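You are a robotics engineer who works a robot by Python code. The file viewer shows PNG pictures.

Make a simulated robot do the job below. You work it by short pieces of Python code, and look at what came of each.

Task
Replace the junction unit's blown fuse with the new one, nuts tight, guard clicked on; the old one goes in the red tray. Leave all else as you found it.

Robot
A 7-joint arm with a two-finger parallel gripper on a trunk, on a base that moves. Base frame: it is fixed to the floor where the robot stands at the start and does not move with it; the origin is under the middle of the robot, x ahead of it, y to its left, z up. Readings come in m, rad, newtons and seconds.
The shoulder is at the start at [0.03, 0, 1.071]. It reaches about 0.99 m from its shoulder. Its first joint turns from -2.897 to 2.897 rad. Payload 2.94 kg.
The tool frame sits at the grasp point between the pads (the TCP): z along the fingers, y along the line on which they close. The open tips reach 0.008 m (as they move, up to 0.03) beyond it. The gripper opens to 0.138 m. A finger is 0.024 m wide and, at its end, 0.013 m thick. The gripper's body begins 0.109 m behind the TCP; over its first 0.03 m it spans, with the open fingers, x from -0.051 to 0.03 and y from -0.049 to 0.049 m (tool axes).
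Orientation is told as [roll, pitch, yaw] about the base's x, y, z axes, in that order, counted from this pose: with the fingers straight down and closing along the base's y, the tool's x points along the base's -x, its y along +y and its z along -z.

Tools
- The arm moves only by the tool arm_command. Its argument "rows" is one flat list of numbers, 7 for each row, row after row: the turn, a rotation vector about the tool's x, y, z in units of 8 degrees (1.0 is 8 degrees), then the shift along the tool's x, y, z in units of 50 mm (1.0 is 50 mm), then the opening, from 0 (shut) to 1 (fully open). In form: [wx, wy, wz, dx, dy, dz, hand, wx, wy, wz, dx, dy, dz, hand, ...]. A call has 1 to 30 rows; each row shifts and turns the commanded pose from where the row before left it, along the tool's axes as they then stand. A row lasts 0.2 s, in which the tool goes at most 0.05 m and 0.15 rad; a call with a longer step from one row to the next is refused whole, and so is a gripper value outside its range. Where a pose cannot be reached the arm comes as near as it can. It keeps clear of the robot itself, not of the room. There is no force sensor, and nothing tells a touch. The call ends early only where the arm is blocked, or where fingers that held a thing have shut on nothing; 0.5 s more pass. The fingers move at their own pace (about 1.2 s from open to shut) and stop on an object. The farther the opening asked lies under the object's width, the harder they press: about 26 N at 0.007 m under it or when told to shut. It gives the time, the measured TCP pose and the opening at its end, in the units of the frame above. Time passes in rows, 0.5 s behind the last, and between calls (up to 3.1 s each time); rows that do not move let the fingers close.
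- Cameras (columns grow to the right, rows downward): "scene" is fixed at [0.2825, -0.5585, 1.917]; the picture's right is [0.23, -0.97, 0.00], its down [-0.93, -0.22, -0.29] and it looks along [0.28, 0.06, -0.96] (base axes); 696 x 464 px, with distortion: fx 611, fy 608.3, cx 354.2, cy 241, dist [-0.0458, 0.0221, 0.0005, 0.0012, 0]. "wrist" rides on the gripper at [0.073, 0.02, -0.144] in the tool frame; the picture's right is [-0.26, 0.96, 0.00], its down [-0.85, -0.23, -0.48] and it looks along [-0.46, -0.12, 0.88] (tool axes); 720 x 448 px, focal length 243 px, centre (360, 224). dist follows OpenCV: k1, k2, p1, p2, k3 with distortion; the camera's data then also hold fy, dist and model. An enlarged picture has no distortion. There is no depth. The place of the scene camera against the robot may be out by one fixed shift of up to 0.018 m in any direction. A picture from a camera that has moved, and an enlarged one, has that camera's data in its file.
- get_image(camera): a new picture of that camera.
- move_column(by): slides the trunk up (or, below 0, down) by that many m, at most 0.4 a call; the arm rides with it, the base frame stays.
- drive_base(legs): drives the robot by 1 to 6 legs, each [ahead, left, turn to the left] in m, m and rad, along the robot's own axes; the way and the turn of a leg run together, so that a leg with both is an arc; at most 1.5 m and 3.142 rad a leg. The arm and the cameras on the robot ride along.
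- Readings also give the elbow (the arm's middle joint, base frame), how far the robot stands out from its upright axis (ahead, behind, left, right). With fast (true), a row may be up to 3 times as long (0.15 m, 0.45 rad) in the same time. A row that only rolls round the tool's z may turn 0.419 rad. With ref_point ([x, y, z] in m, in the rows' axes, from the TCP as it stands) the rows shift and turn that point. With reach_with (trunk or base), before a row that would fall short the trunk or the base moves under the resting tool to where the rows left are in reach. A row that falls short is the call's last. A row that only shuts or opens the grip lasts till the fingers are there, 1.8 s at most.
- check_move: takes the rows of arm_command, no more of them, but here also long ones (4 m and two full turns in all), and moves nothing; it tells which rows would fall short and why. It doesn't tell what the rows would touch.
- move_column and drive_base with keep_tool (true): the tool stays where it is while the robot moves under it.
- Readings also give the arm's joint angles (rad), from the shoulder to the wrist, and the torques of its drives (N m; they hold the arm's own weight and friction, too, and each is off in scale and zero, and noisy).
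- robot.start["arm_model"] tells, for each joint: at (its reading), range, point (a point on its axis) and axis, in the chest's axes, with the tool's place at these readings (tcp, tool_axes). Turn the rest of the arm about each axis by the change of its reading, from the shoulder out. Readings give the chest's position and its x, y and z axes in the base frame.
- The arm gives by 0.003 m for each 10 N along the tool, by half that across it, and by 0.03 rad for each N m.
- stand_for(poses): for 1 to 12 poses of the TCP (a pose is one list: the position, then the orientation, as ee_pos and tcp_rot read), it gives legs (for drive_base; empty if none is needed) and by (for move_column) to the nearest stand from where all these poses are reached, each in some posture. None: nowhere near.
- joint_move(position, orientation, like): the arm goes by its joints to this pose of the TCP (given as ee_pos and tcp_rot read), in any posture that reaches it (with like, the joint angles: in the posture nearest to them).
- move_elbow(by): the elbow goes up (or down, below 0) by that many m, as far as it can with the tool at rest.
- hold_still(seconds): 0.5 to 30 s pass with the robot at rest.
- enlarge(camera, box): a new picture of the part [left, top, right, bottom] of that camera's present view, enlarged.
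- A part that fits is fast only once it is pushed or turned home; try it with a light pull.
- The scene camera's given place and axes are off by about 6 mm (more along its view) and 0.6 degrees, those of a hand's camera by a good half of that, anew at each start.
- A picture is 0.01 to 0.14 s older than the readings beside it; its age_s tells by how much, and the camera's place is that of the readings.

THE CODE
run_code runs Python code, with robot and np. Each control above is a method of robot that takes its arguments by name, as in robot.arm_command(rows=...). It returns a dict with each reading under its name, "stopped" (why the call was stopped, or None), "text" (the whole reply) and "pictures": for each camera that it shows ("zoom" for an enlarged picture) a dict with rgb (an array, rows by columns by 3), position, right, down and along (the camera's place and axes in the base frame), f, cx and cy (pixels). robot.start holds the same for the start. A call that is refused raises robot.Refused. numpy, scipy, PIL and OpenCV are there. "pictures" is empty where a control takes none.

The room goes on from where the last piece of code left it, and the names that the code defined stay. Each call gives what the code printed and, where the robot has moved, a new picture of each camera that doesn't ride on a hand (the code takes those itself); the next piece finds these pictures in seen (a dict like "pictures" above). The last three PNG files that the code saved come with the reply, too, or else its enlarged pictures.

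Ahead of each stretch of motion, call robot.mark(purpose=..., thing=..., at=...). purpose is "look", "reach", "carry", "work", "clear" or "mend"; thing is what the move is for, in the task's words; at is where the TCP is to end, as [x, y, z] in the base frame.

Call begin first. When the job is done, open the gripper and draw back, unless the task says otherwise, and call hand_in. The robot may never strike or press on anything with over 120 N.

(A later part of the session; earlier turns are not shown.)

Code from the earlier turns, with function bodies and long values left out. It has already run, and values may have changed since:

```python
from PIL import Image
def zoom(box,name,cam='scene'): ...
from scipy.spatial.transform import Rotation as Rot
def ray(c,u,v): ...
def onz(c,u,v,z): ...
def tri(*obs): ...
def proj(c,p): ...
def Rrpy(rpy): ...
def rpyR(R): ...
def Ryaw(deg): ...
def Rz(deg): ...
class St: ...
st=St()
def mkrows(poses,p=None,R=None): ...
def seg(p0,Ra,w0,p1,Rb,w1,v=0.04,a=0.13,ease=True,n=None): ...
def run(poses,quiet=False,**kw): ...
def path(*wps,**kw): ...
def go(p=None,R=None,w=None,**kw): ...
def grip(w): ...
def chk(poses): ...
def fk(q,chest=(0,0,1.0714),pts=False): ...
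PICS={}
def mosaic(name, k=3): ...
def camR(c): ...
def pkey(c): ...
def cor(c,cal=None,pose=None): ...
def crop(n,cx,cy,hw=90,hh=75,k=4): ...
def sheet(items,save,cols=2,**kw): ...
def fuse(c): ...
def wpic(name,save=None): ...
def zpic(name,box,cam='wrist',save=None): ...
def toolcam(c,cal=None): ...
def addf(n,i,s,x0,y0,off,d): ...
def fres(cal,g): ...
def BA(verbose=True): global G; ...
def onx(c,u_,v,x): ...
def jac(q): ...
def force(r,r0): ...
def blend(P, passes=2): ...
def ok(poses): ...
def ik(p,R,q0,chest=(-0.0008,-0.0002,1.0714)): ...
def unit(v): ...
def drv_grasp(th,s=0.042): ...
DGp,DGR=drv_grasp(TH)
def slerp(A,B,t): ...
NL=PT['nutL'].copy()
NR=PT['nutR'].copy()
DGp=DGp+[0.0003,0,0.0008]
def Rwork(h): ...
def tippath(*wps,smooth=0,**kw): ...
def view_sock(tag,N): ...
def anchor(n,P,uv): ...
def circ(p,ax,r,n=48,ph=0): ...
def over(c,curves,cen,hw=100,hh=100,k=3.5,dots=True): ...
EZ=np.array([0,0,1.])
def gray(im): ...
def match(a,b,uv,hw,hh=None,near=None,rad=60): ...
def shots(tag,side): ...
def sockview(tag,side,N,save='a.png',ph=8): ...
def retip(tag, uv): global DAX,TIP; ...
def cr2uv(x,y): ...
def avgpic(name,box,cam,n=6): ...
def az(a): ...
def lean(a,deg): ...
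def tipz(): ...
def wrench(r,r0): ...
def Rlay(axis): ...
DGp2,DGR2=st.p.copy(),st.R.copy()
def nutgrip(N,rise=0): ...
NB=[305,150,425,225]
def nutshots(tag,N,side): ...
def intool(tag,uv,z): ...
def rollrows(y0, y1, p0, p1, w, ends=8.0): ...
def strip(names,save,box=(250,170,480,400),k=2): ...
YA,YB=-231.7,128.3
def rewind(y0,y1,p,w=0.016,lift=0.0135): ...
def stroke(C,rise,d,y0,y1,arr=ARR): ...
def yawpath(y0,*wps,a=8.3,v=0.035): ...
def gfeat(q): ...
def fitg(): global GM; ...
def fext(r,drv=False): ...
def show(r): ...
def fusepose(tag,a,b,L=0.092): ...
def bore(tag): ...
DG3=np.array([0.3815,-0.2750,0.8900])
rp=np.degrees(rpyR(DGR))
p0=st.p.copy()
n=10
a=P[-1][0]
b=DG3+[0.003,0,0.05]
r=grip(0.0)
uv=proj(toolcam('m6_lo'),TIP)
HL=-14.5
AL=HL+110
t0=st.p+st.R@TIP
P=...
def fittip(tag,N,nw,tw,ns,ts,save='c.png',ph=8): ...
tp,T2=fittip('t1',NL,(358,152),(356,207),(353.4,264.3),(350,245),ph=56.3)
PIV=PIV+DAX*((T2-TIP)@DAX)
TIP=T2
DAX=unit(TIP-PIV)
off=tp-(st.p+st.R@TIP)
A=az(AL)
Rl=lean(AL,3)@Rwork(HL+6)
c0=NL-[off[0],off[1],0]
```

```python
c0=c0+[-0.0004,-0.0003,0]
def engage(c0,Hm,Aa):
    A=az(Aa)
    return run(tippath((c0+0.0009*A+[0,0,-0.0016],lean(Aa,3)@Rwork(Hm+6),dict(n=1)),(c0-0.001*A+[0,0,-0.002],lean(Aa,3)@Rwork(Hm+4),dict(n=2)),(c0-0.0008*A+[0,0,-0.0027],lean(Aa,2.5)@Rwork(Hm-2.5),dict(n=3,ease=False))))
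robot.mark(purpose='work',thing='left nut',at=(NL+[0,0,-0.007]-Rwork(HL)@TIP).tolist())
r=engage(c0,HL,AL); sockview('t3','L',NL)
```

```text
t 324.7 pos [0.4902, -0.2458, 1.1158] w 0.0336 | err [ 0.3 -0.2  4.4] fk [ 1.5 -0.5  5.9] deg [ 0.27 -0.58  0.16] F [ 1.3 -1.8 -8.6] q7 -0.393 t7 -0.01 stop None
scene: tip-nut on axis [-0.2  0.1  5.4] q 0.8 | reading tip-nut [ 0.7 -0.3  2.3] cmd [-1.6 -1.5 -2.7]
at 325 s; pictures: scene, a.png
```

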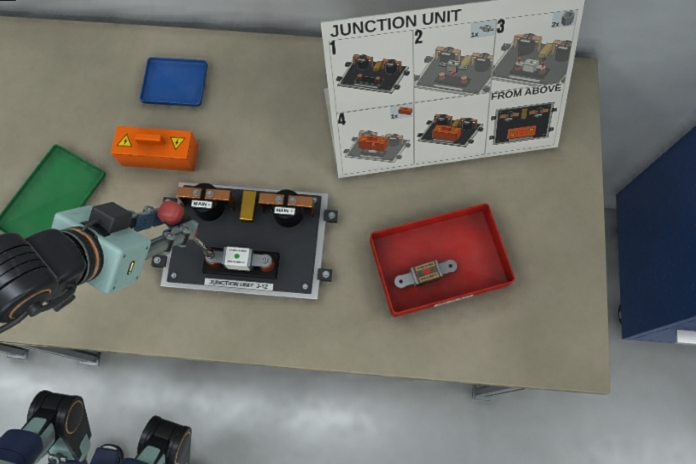

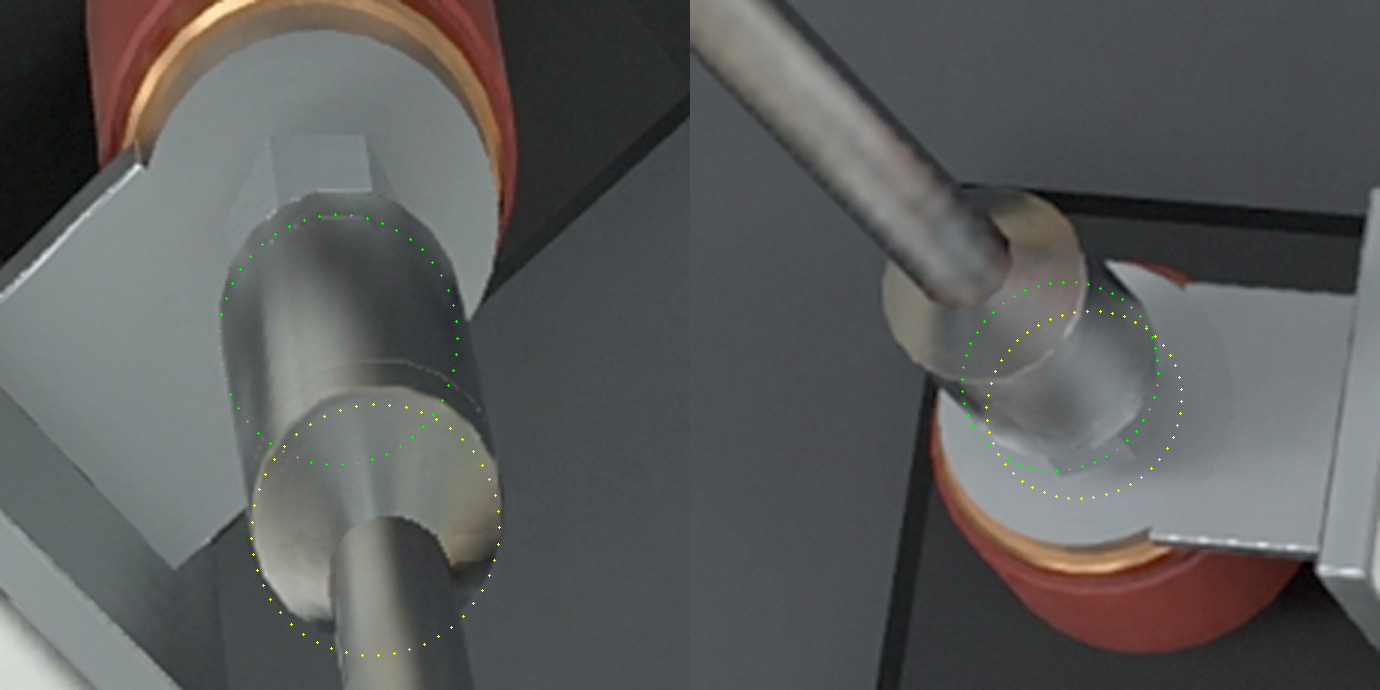

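```python
TIP=TIP+DAX*0.0016; retip('t3w',cr2uv(342,317)); tc_=st.p+st.R@TIP; print(tc_-NL,PICS['t3w']['tp']+PICS['t3w']['tR']@TIP-NL)
tg=np.array([tc_[0],tc_[1],NL[2]-0.0002])+0.0012*A+0.0008*az(-15)
r=run(tippath((tg,lean(AL,2.5)@Rwork(HL+2),dict(n=2)))); sockview('t4','L',NL)
```

```text
tip moved [ 0.5  0.5 -0.3]
[-0.002  -0.0009 -0.0043] [0.0003 0.0003 0.0007]
t 325.6 pos [0.4902, -0.2453, 1.1167] w 0.0336 | err [ 0.3 -0.3  1.2] fk [-0.1 -0.7  2.2] deg [ 0.48 -0.21 -0.25] F [ 0.5 -0.2 -0.5] q7 -0.525 t7 0.06 stop None
scene: tip-nut on axis [-1.7  1.2  7.5] q 0.83 | reading tip-nut [0.1 1.2 1.9] cmd [-1.3  0.1 -0.2]
at 326 s; pictures: scene, a.png
```

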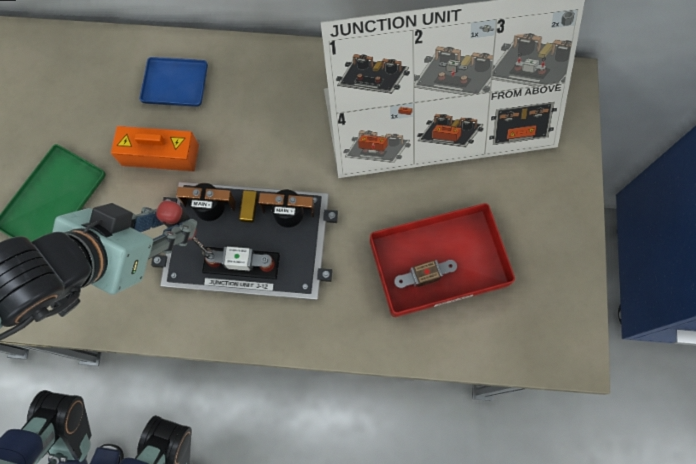

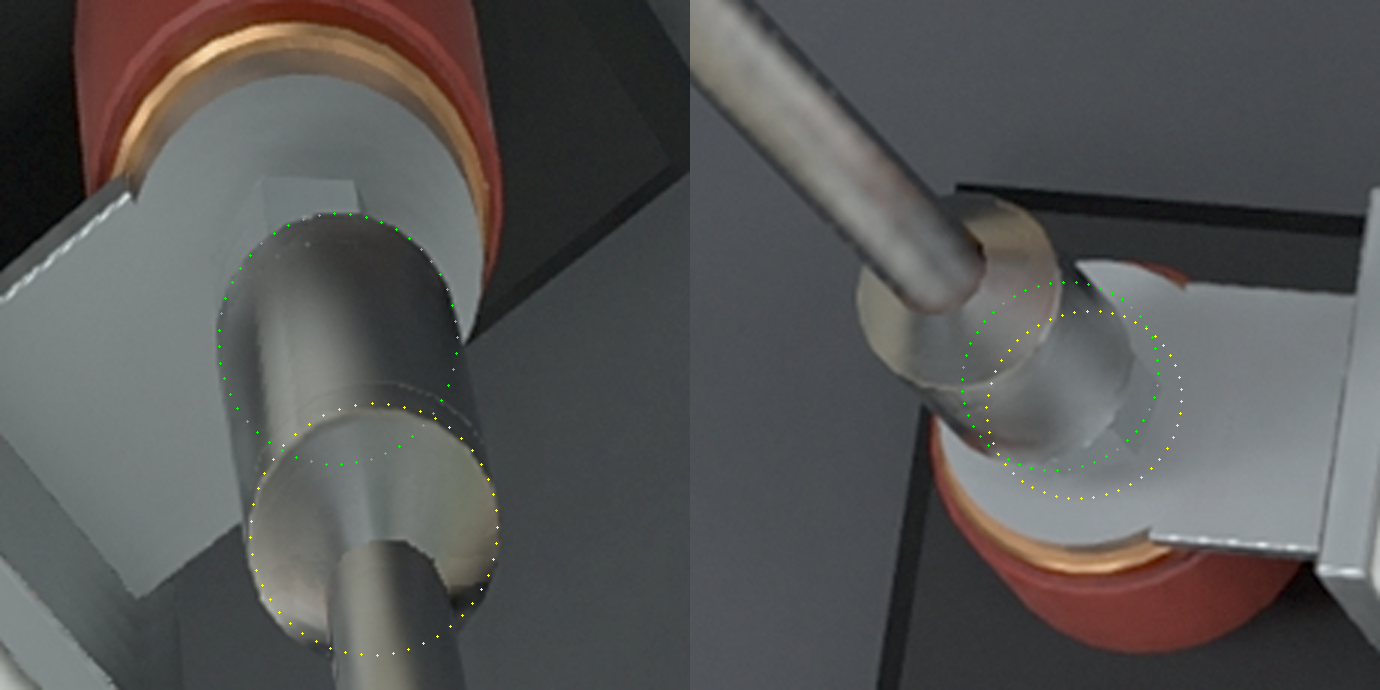

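```python
c0=NL+[-0.0015,-0.0016,0]
r=run(tippath((c0+0.0008*A+[0,0,-0.0005],lean(AL,3)@Rwork(HL+3),dict(n=1)),(c0+0.0007*A+[0,0,-0.0022],None,dict(n=1)),(c0-0.001*A+[0,0,-0.0026],lean(AL,3)@Rwork(HL+1.5),dict(n=2)),(c0-0.0008*A+[0,0,-0.0032],lean(AL,2.5)@Rwork(HL-3),dict(n=3,ease=False)))); sockview('t5','L',NL)
```

```text
t 327.5 pos [0.4903, -0.2462, 1.1145] w 0.0336 | err [0.2 0.2 2.1] fk [0.7 0.8 2.8] deg [ 0.38 -0.43  0.14] F [-0.2 -1.9 -1.1] q7 -0.367 t7 -0.06 stop None
scene: tip-nut on axis [-0.6  0.4  0.7] q 0.8 | reading tip-nut [ 0.4 -0.5 -1.6] cmd [-1.4 -2.4 -3.2]
at 328 s; pictures: scene, a.png
```

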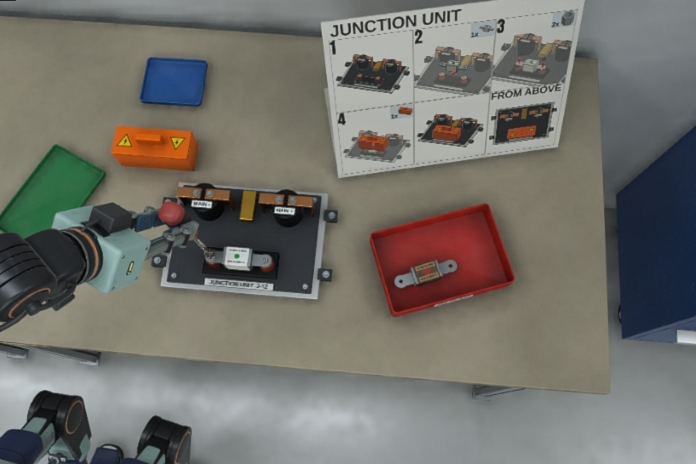

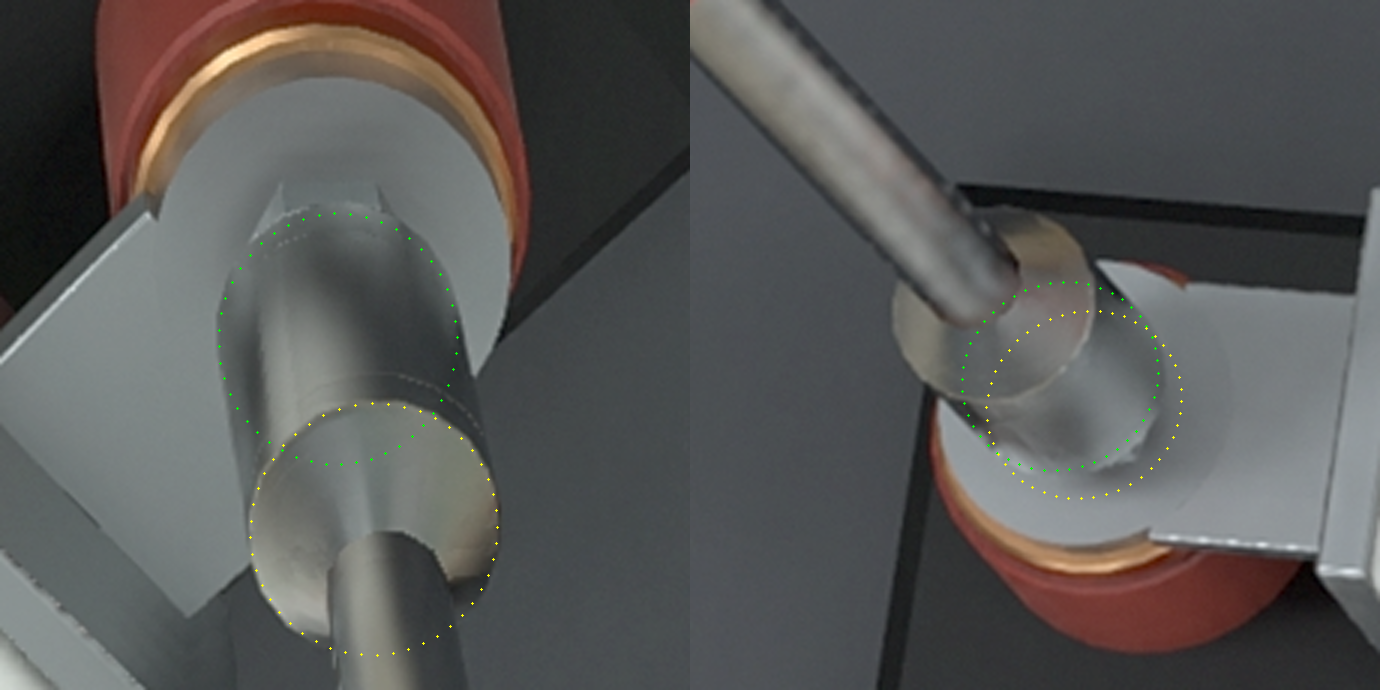

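```python
retip('t5w',cr2uv(339,330))
def tz(r):
    F=gfeat(r['joint angles']); t0=(F[:,:4]@GM[:4]+F[:,4]*GM[4])*(1+GM[5:12])+GM[12:19]
    return wrench(r,{'joint torques':t0})
cN=NL+[-0.0012,-0.0012,-0.0082]; h=HL-3
r=run(tippath((cN+[0,0,0.003],lean(AL,0.8)@Rwork(h),dict(n=1)),(cN,Rwork(h),dict(n=2)))); print(tipz()-NL,tz(r))
def yawlag(r): return np.degrees(Rot.from_matrix(Rrpy(r['tcp_rot'])@st.R.T).as_rotvec())[2]
if tipz()[2]-NL[2]<-0.0045:
    for i in range(8):
        h-=7.5; r=run(tippath((cN,Rwork(h),dict(n=1)))); T=tz(r); print('  h',h,T)
        if abs(T[3])>0.22 or r['width']>0.0343 or yawlag(r)>0.8: break
zpic('d_t2',[215,60,535,259],save='b.png'); sockview('t6','L',NL)
```

```text
tip moved [ 0.6  0.2 -0.4]
t 328.6 pos [0.4913, -0.2538, 1.1121] w 0.0336 | err [0.2 0.  4.3] fk [ 0.4 -1.1  4.9] deg [ 0.15 -0.25 -0.13] F [-0.5 -1.6 -5.4] q7 -0.436 t7 -0.03 stop None
[-0.0003 -0.0004 -0.0042] [-0.2449 -0.9644 -5.187  -0.0668]
scene: tip-nut on axis [ 0.2 -0.1 -2.8] q 0.69 | reading tip-nut [-0.3 -0.4 -4.2] cmd [-1.2 -1.2 -8.2]
at 329 s; pictures: scene, b.png, a.png
```

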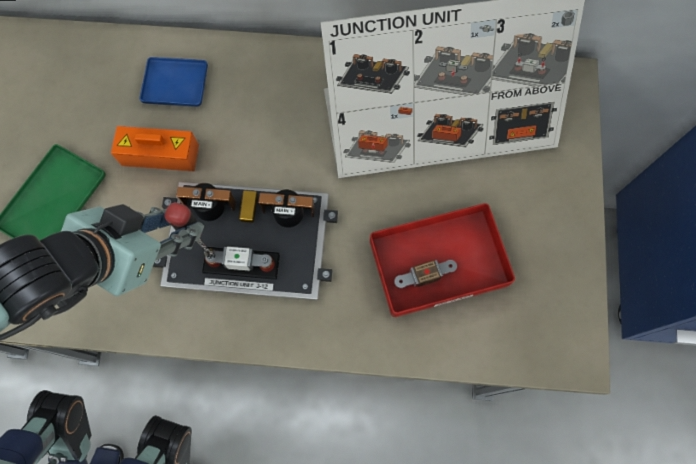

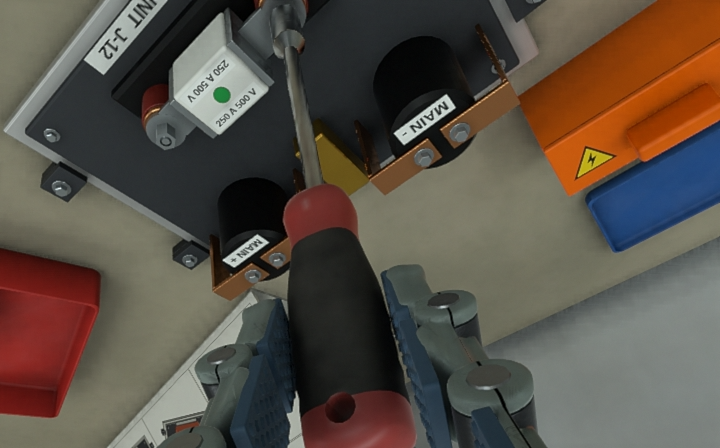

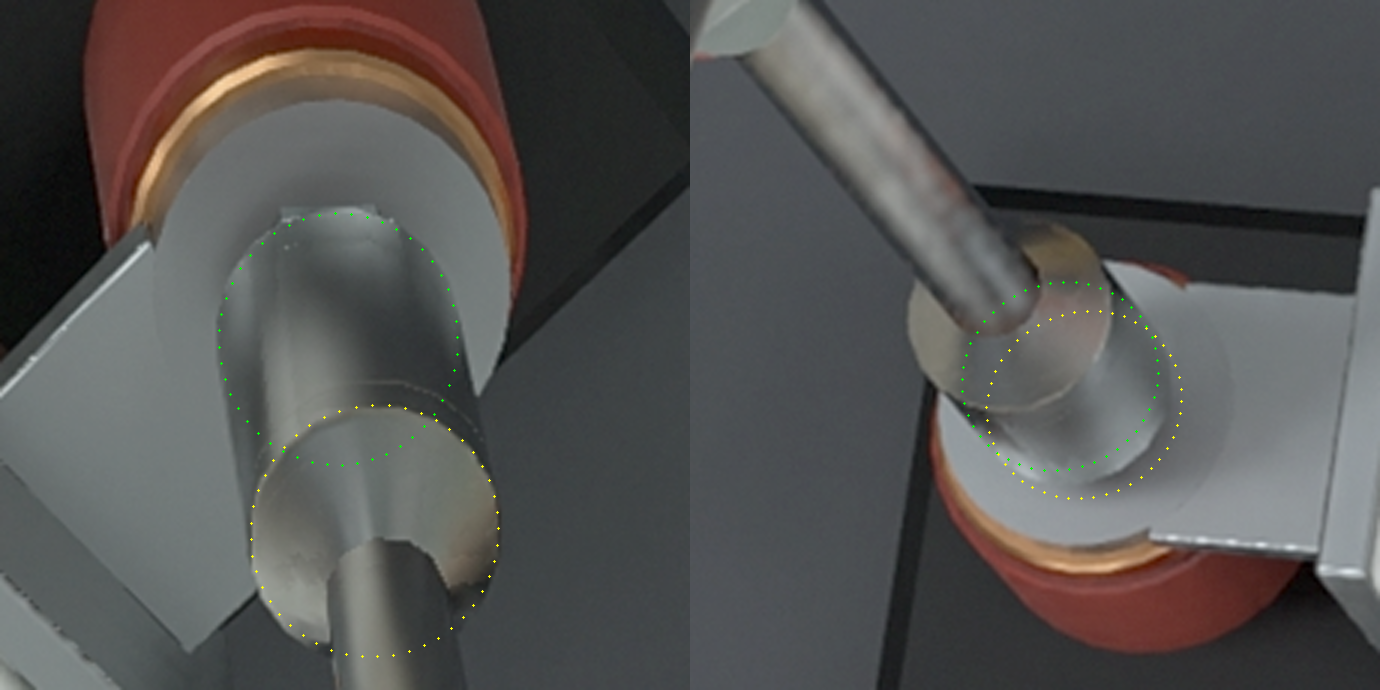

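```python
for i in range(6):
    h-=4; r=run(tippath((cN,Rwork(h),dict(n=1)))); T=tz(r); print('  h',h,T,tipz()-NL)
    if abs(T[3])>0.25 or r['width']>0.0343 or yawlag(r)>0.8: break
zpic('d_t3',[215,60,535,259],save='b.png'); sockview('t7','L',NL)
```

```text
t 329.2 pos [0.4914, -0.2534, 1.1116] w 0.0336 | err [ 0.  -0.5  3.8] fk [ 0.4 -1.   4.5] deg [ 0.25 -0.49  0.21] F [ 0.8 -0.8 -5.6] q7 -0.302 t7 0.05 stop None
  h -21.5 [ 0.5924 -0.5076 -5.6461 -0.0731] [ 0.0007 -0.0008 -0.0038]
t 329.9 pos [0.4922, -0.2523, 1.1122] w 0.0336 | err [ 0.5 -0.3  4.4] fk [ 0.3 -0.4  4.4] deg [ 0.2  -0.31  0.08] F [-0.1 -0.7 -5.2] q7 -0.141 t7 0.12 stop None
  h -25.5 [ 0.0824 -0.5617 -5.3015 -0.1466] [ 0.0008 -0.0006 -0.0045]
t 330.6 pos [0.493, -0.2511, 1.1118] w 0.0336 | err [0.9 0.1 4. ] fk [ 0.2 -0.3  3.9] deg [ 0.25 -0.5   0.22] F [ 0.4 -0.7 -4.8] q7 0.009 t7 0.13 stop None
  h -29.5 [ 0.2639 -0.4347 -4.6924 -0.1627] [ 0.0011 -0.0007 -0.0042]
t 331.2 pos [0.4935, -0.2504, 1.1111] w 0.0336 | err [ 1.  -0.1  3.3] fk [0.6 0.2 4.3] deg [ 0.07 -0.29  0.34] F [-1.  -0.9 -4.4] q7 0.162 t7 0.09 stop None
  h -33.5 [-0.5396 -0.5719 -4.1394 -0.1847] [ 0.0002 -0.0006 -0.005 ]
t 331.7 pos [0.4946, -0.2487, 1.1118] w 0.0336 | err [1.5 0.8 4. ] fk [0.3 0.1 4. ] deg [ 0.05 -0.21  0.41] F [-0.5 -1.  -5.4] q7 0.314 t7 0.19 stop None
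  h -37.5 [-0.1324 -0.7743 -5.3659 -0.2728] [ 0.0001 -0.0001 -0.0044]
scene: tip-nut on axis [ 0.2 -0.2 -3.6] q 0.68 | reading tip-nut [ 0.1 -0.1 -4.4] cmd [-1.2 -1.2 -8.2]
at 332 s; pictures: scene, b.png, a.png
```

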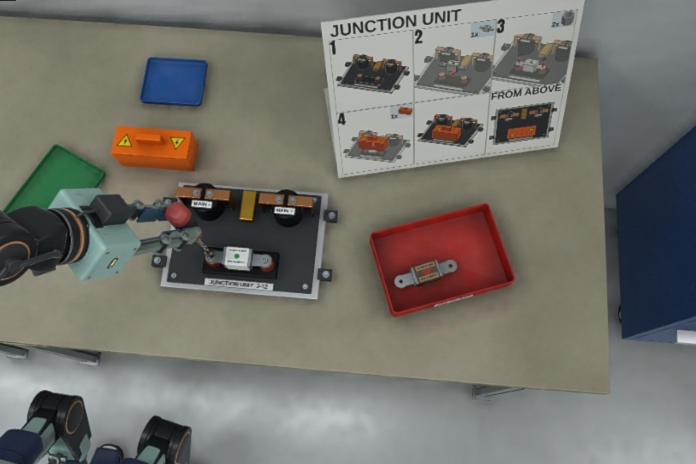

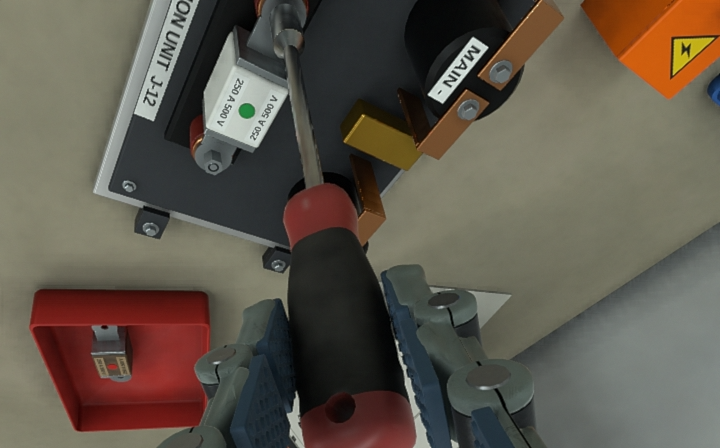

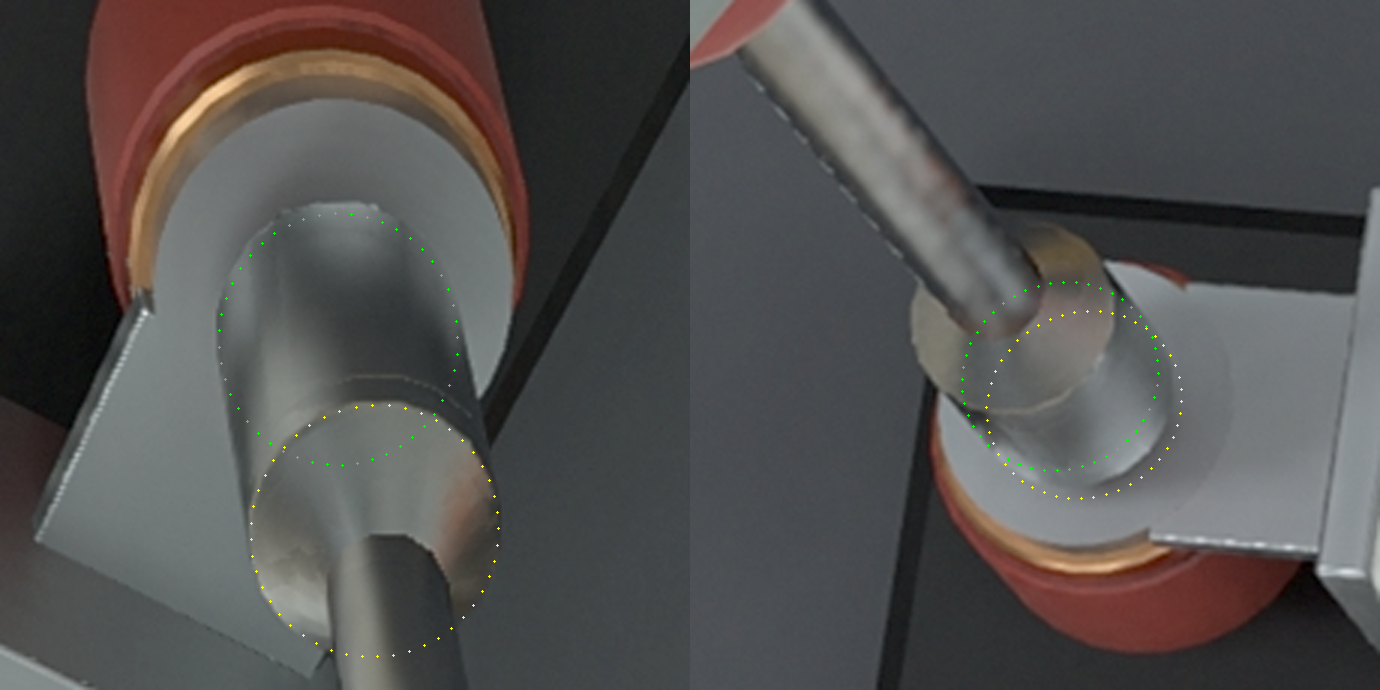

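```python
for i in range(5):
    h-=7; r=run(tippath((cN,Rwork(h),dict(n=1)))); T=tz(r); print('  h',h,T,tipz()-NL)
    if abs(T[3])>0.7 or r['width']>0.0343 or yawlag(r)>1.3 or tipz()[2]-NL[2]>-0.0025: break
zpic('d_t4',[215,60,535,259],save='b.png'); sockview('t8','L',NL)
```

```text
t 332.3 pos [0.4956, -0.2482, 1.1118] w 0.0336 | err [1.5 0.  4. ] fk [ 0.8 -0.2  4.6] deg [-0.01 -0.26  0.77] F [ 0.6 -1.7 -5.2] q7 0.55 t7 0.33 stop None
  h -44.5 [ 0.6511 -1.2831 -5.3571 -0.4212] [ 0.0008 -0.0006 -0.0049]
t 332.8 pos [0.4964, -0.2461, 1.1121] w 0.0336 | err [1.1 1.  4.3] fk [0.8 0.2 4.9] deg [ 0.04 -0.18  0.89] F [ 0.3 -1.3 -4.1] q7 0.763 t7 0.46 stop None
  h -51.5 [ 0.7433 -1.2852 -4.4661 -0.5273] [-0.0001 -0.0005 -0.0047]
t 333.5 pos [0.4975, -0.2441, 1.1117] w 0.0336 | err [0.9 1.9 3.9] fk [0.8 0.1 3.9] deg [-0.13 -0.17  1.13] F [-0.8 -0.8 -3.6] q7 0.942 t7 0.5 stop None
  h -58.5 [ 0.141  -0.7661 -3.631  -0.6301] [ 0.0005  0.0003 -0.0046]
t 334.2 pos [0.4985, -0.2444, 1.1109] w 0.0336 | err [0.5 0.8 3.1] fk [0.6 0.6 4.2] deg [-0.38 -0.2   1.16] F [-2.1 -0.7 -6. ] q7 1.103 t7 0.54 stop None
  h -65.5 [-0.419  -0.8987 -6.1761 -0.7124] [ 0.0002 -0.0013 -0.0053]
scene: tip-nut on axis [ 0.1 -0.  -4.1] q 0.74 | reading tip-nut [ 0.2 -1.3 -5.3] cmd [-1.2 -1.2 -8.2]
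at 334 s; pictures: scene, b.png, a.png
```

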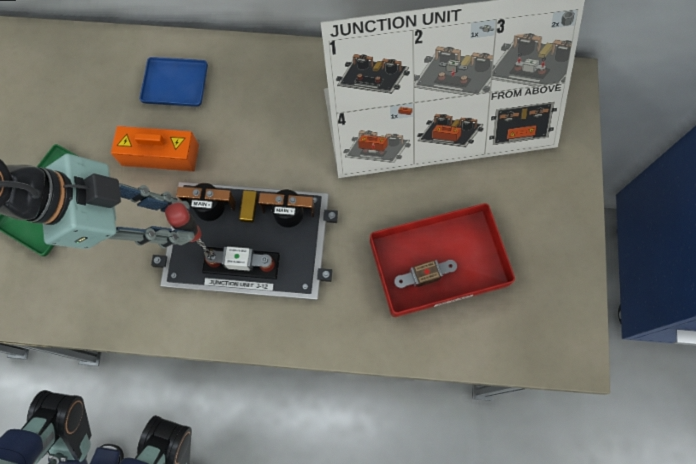

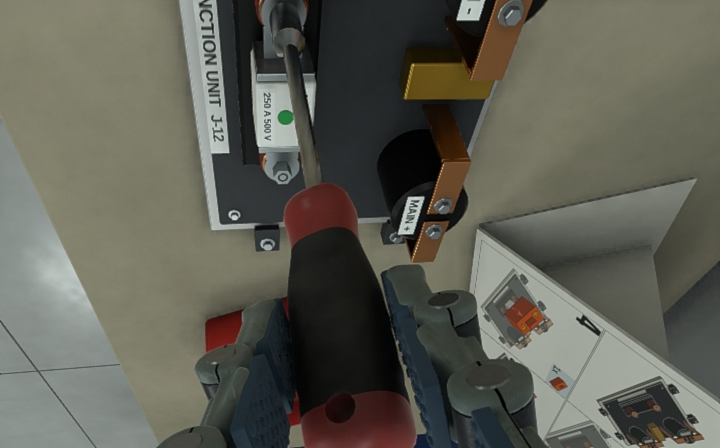

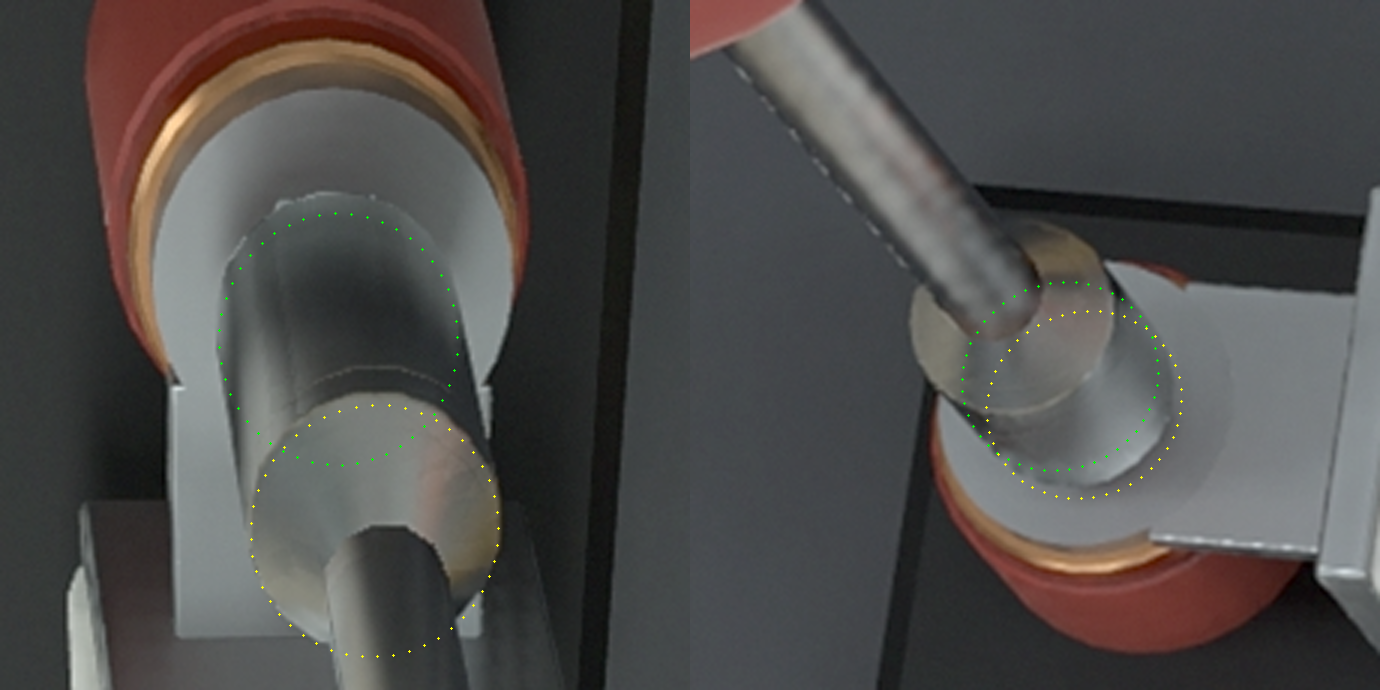

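```python
for i in range(3):
    h-=6.5; r=run(tippath((cN,Rwork(h),dict(n=1)))); T=tz(r); print('  h',h,T,tipz()-NL)
    if abs(T[3])>1.0 or r['width']>0.0343 or yawlag(r)>1.9 or tipz()[2]-NL[2]>-0.0025: break
zpic('d_t5',[215,60,535,259],save='b.png'); sockview('t9','L',NL)
```

```text
t 334.7 pos [0.5006, -0.2438, 1.1119] w 0.0336 | err [1.2 0.7 4.1] fk [ 0.2 -0.   4.2] deg [-0.19 -0.04  1.39] F [-1.7 -1.7 -5.5] q7 1.218 t7 0.65 stop None
  h -72.0 [-0.0372 -1.5763 -5.8909 -0.8212] [ 0.0001 -0.0009 -0.0049]
t 335.3 pos [0.5027, -0.2433, 1.112] w 0.0336 | err [1.8 0.8 4.2] fk [0.8 0.2 4.4] deg [-0.24 -0.08  1.56] F [-3.3 -1.  -5.6] q7 1.326 t7 0.69 stop None
  h -78.5 [-0.9434 -1.049  -5.7207 -0.9558] [ 0.0006 -0.001  -0.0041]
t 335.9 pos [0.5049, -0.2437, 1.1112] w 0.0336 | err [2.5 0.1 3.4] fk [ 0.4 -0.2  4.3] deg [-0.09  0.06  1.46] F [-2.7 -0.9 -3.5] q7 1.422 t7 0.82 stop None
  h -85.0 [-0.4771 -1.0714 -3.7641 -1.0268] [-0.     -0.001  -0.0048]
scene: tip-nut on axis [ 0.1 -0.1 -4.1] q 0.76 | reading tip-nut [-0.  -1.  -4.8] cmd [-1.2 -1.2 -8.2]
at 336 s; pictures: scene, b.png, a.png
```

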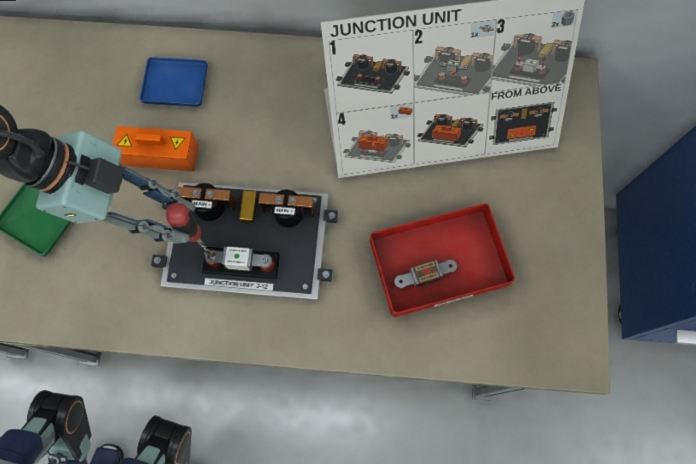

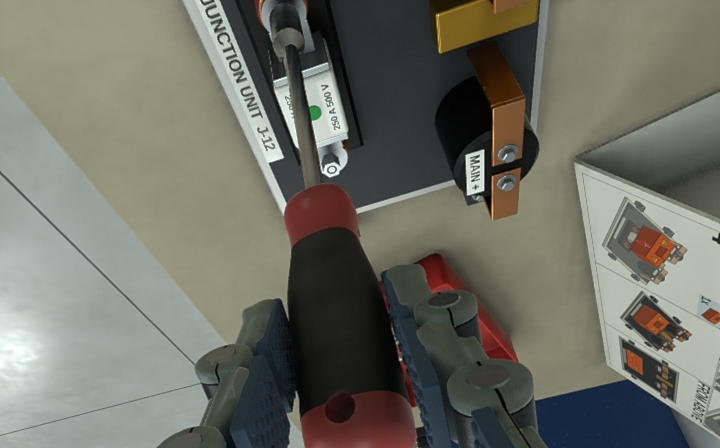

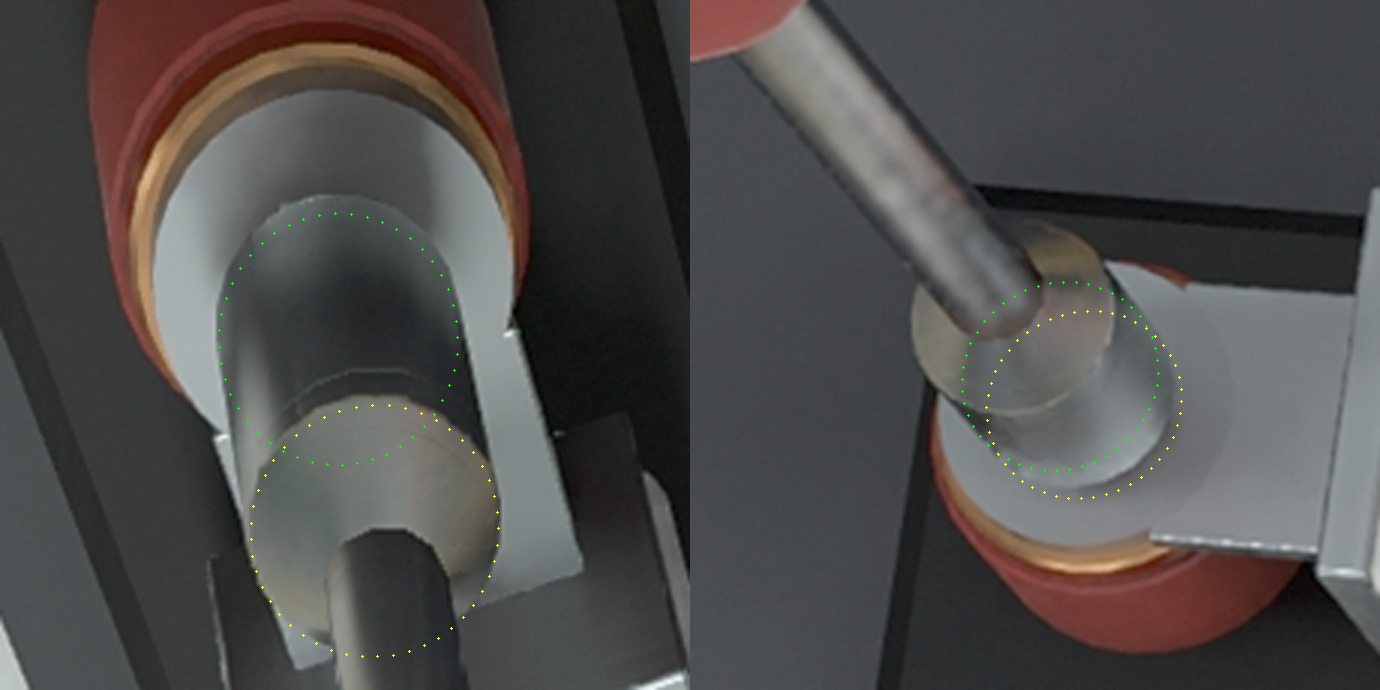

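```python
robot.mark(purpose='clear',thing='left nut',at=(st.p+[0,0,0.028]).tolist())
r=run(tippath((cN+[0,0,0.002],Rwork(h+3),dict(n=1)))); print(tz(r))
r=run(tippath((cN+[0,0,0.027],None,dict(n=3)))); view_sock('t10',NL)
cs=cor('t10s'); cs=anchor('t10s',NL,proj(cs,NL)+[0.2,-0.9])
cu=[circ(NL,EZ,0.00577,6,51.3),circ(NL-[0,0,0.0088],EZ,0.00577,6,51.3)]
Image.fromarray(np.hstack([over(cs,c_,proj(cs,NL),60,50,5) for c_ in (cu,[])])).save('c.png')
```

```text
t 336.5 pos [0.5031, -0.2441, 1.1121] w 0.0336 | err [ 1.4 -0.2  2.3] fk [-0.  -0.2  2.6] deg [ 0.12 -0.21 -0.09] F [-1.9 -0.5  0.3] q7 1.4 t7 0.02 stop None
[-1.0203 -0.2645  0.3267 -0.1169]
t 337.5 pos [0.5023, -0.2445, 1.1373] w 0.0336 | err [ 0.6 -0.6  2.5] fk [ 0.1 -0.8  2.5] deg [-0.03  0.07 -0.16] F [ 0.3 -0.2 -0.5] q7 1.361 t7 0.07 stop None
pred tip w [360.  194.2] nut w [351.8233 123.1472] tip s [341.0321 251.9252] nut s [356.7337 268.3547]
at 338 s; pictures: scene, a.png, b.png, c.png
```

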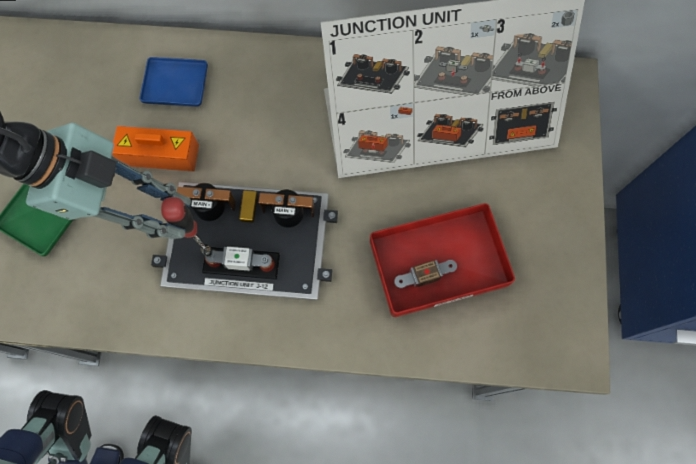

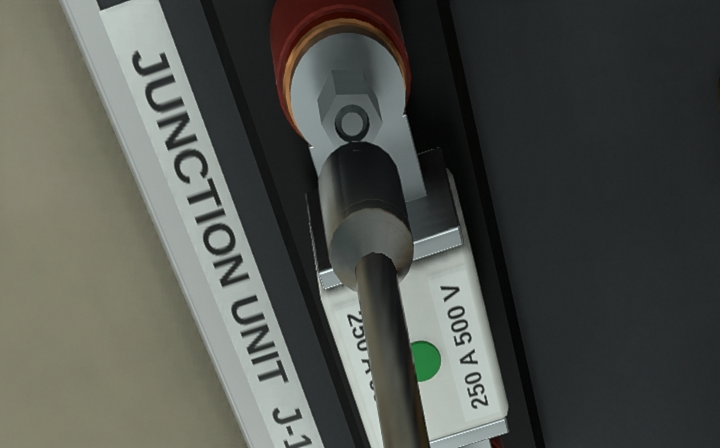

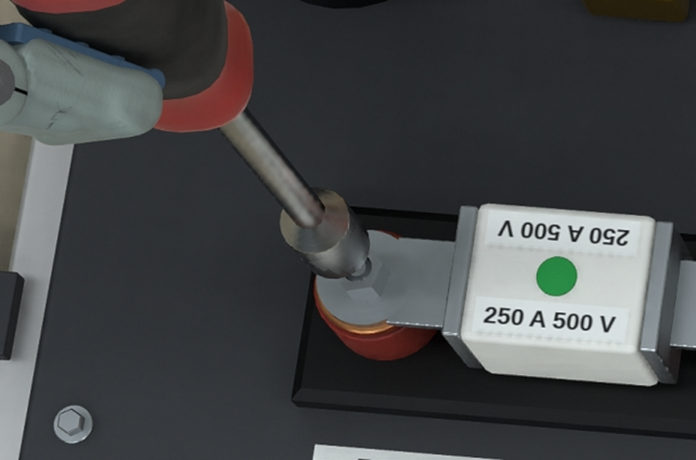

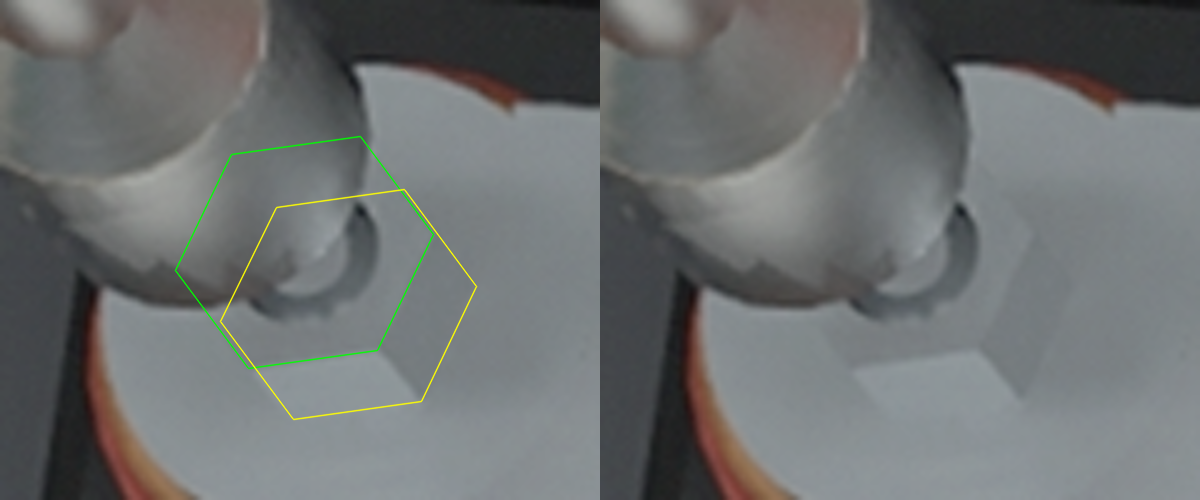

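```python
retip('t10w',(360,183))
HR=-2.5; AR=HR+100; A=az(AR); Rl=lean(AR,3)@Rwork(HR+3); c0=NR+[-0.0013,-0.0014,0]
robot.mark(purpose='reach',thing='right nut',at=(NR-Rl@TIP).tolist())
P=tippath((c0+[0,0,0.016],Rl,dict(a=0.13,ease=False)),(c0+0.0008*A+[0,0,0.0005],Rl,dict(n=2)))
if ok(P):
    r1=run(P); sockview('u1','R',NR); print(ok(tippath((NR+[0,0,-0.008],Rwork(HR)),(None,Rwork(-95)))))
```

```text
tip moved [ 1.6  0.6 -1. ]
t 340.7 pos [0.5037, -0.3408, 1.1181] w 0.0336 | err [ 1.5 -2.6  2.1] fk [-0.2 -1.3  2.5] deg [ 0.17 -0.18 -0.07] F [-0.1 -0.4 -0.2] q7 -1.11 t7 0.13 stop None
scene: tip-nut on axis [ 0.7 -0.7  4.6] q 0.63 | reading tip-nut [ 0.3 -1.4  2.4] cmd [-1.4 -0.6  0.5]
True
at 341 s; pictures: scene, a.png
```

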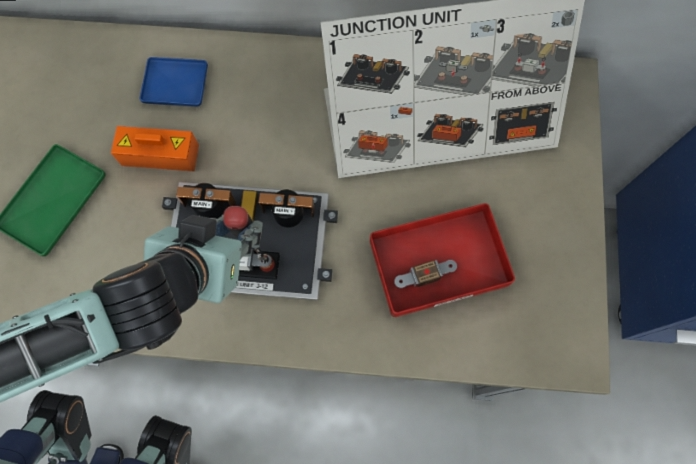

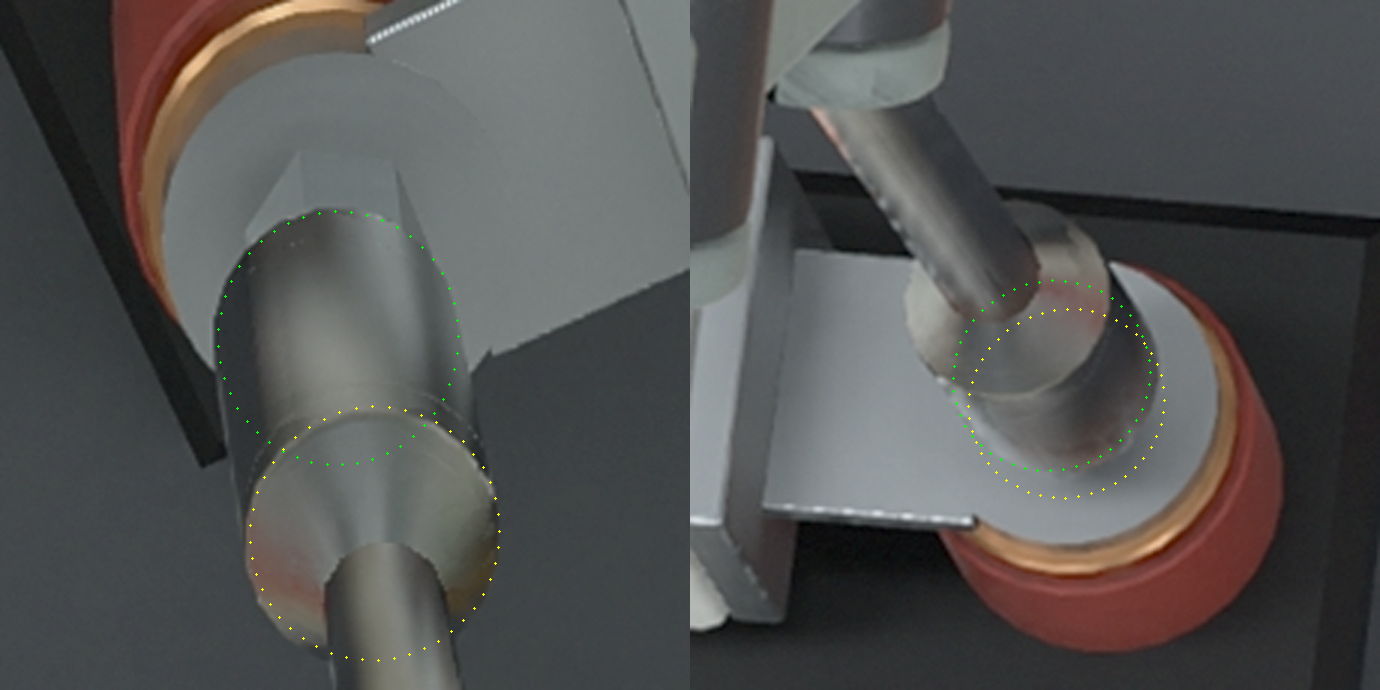

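```python
c0=NR+[-0.0014,0.0002,0]
robot.mark(purpose='work',thing='right nut',at=(NR+[0,0,-0.007]-Rwork(HR)@TIP).tolist())
r=run(tippath((c0+0.001*A+[0,0,-0.0003],lean(AR,3)@Rwork(HR+3),dict(n=1)),(c0+0.0008*A+[0,0,-0.0023],None,dict(n=1)),(c0-0.001*A+[0,0,-0.0027],lean(AR,3)@Rwork(HR+1.5),dict(n=2)),(c0-0.0008*A+[0,0,-0.0034],lean(AR,2.5)@Rwork(HR-2.5),dict(n=3,ease=False)))); sockview('u2','R',NR)
```

```text
t 342.3 pos [0.502, -0.3397, 1.1172] w 0.0336 | err [-0.6 -1.1  5.1] fk [-0.5 -0.1  5. ] deg [ 0.38 -0.24  0.2 ] F [ 1.5 -1.9 -5.1] q7 -1.0 t7 -0.05 stop None
scene: tip-nut on axis [-0.4  0.4  5.9] q 0.67 | reading tip-nut [-1.3  0.5  1. ] cmd [-1.3 -0.6 -3.4]
at 342 s; pictures: scene, a.png
```

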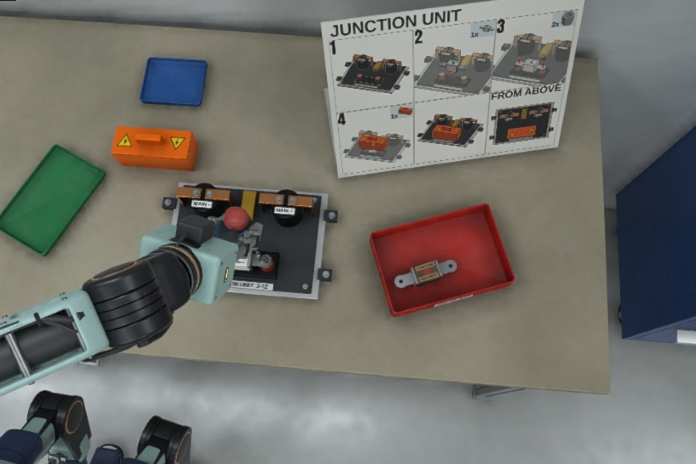

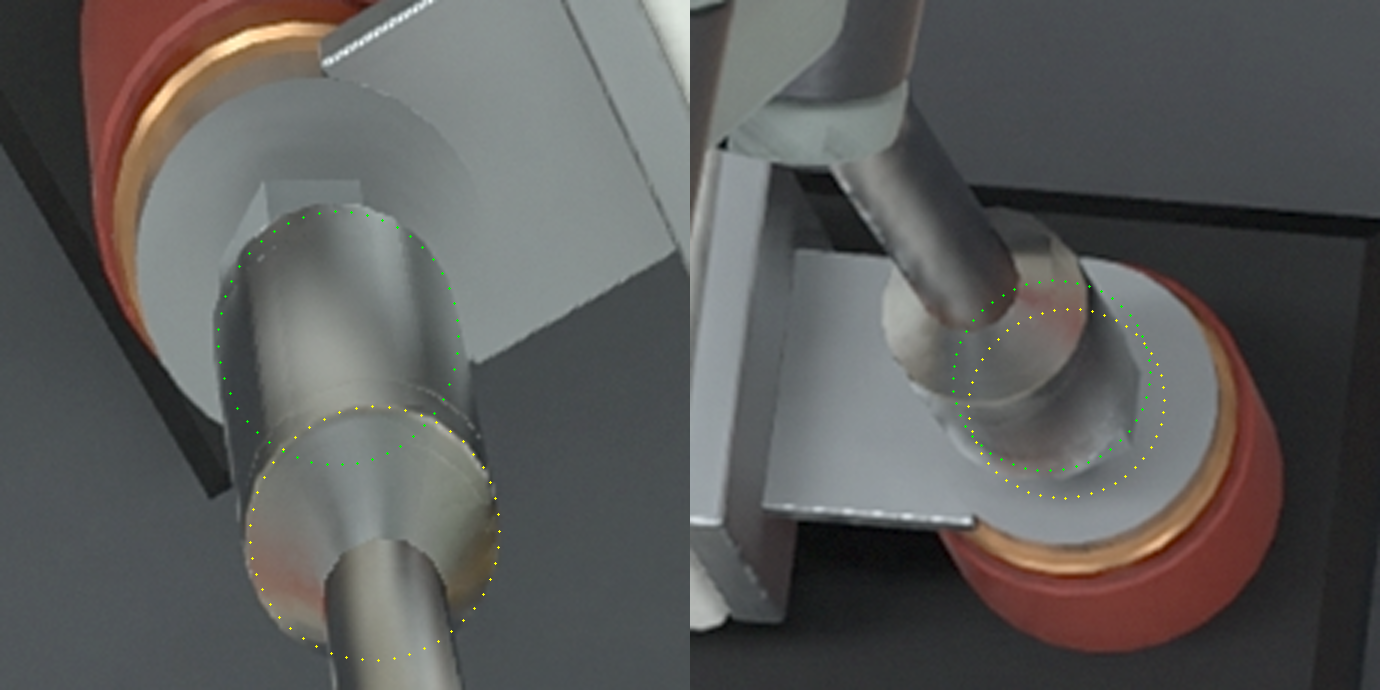

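```python
r=run(tippath((NR+[-0.0009,-0.002,-0.0025],lean(AR,2.7)@Rwork(HR-0.5),dict(n=2)),(NR+[-0.0009,-0.0023,-0.0034],lean(AR,2.5)@Rwork(HR-1.5),dict(n=1)))); sockview('u3','R',NR)
```

```text
t 343.1 pos [0.5027, -0.3398, 1.1171] w 0.0336 | err [-0.2  0.8  4.9] fk [-0.5  0.1  4.3] deg [ 0.53 -0.4   0.04] F [ 0.9 -1.8 -5.2] q7 -1.023 t7 -0.01 stop None
scene: tip-nut on axis [ 0.3 -0.3  4.2] q 0.66 | reading tip-nut [ 0.1 -0.1  1.3] cmd [-0.9 -2.3 -3.4]
at 343 s; pictures: scene, a.png
```

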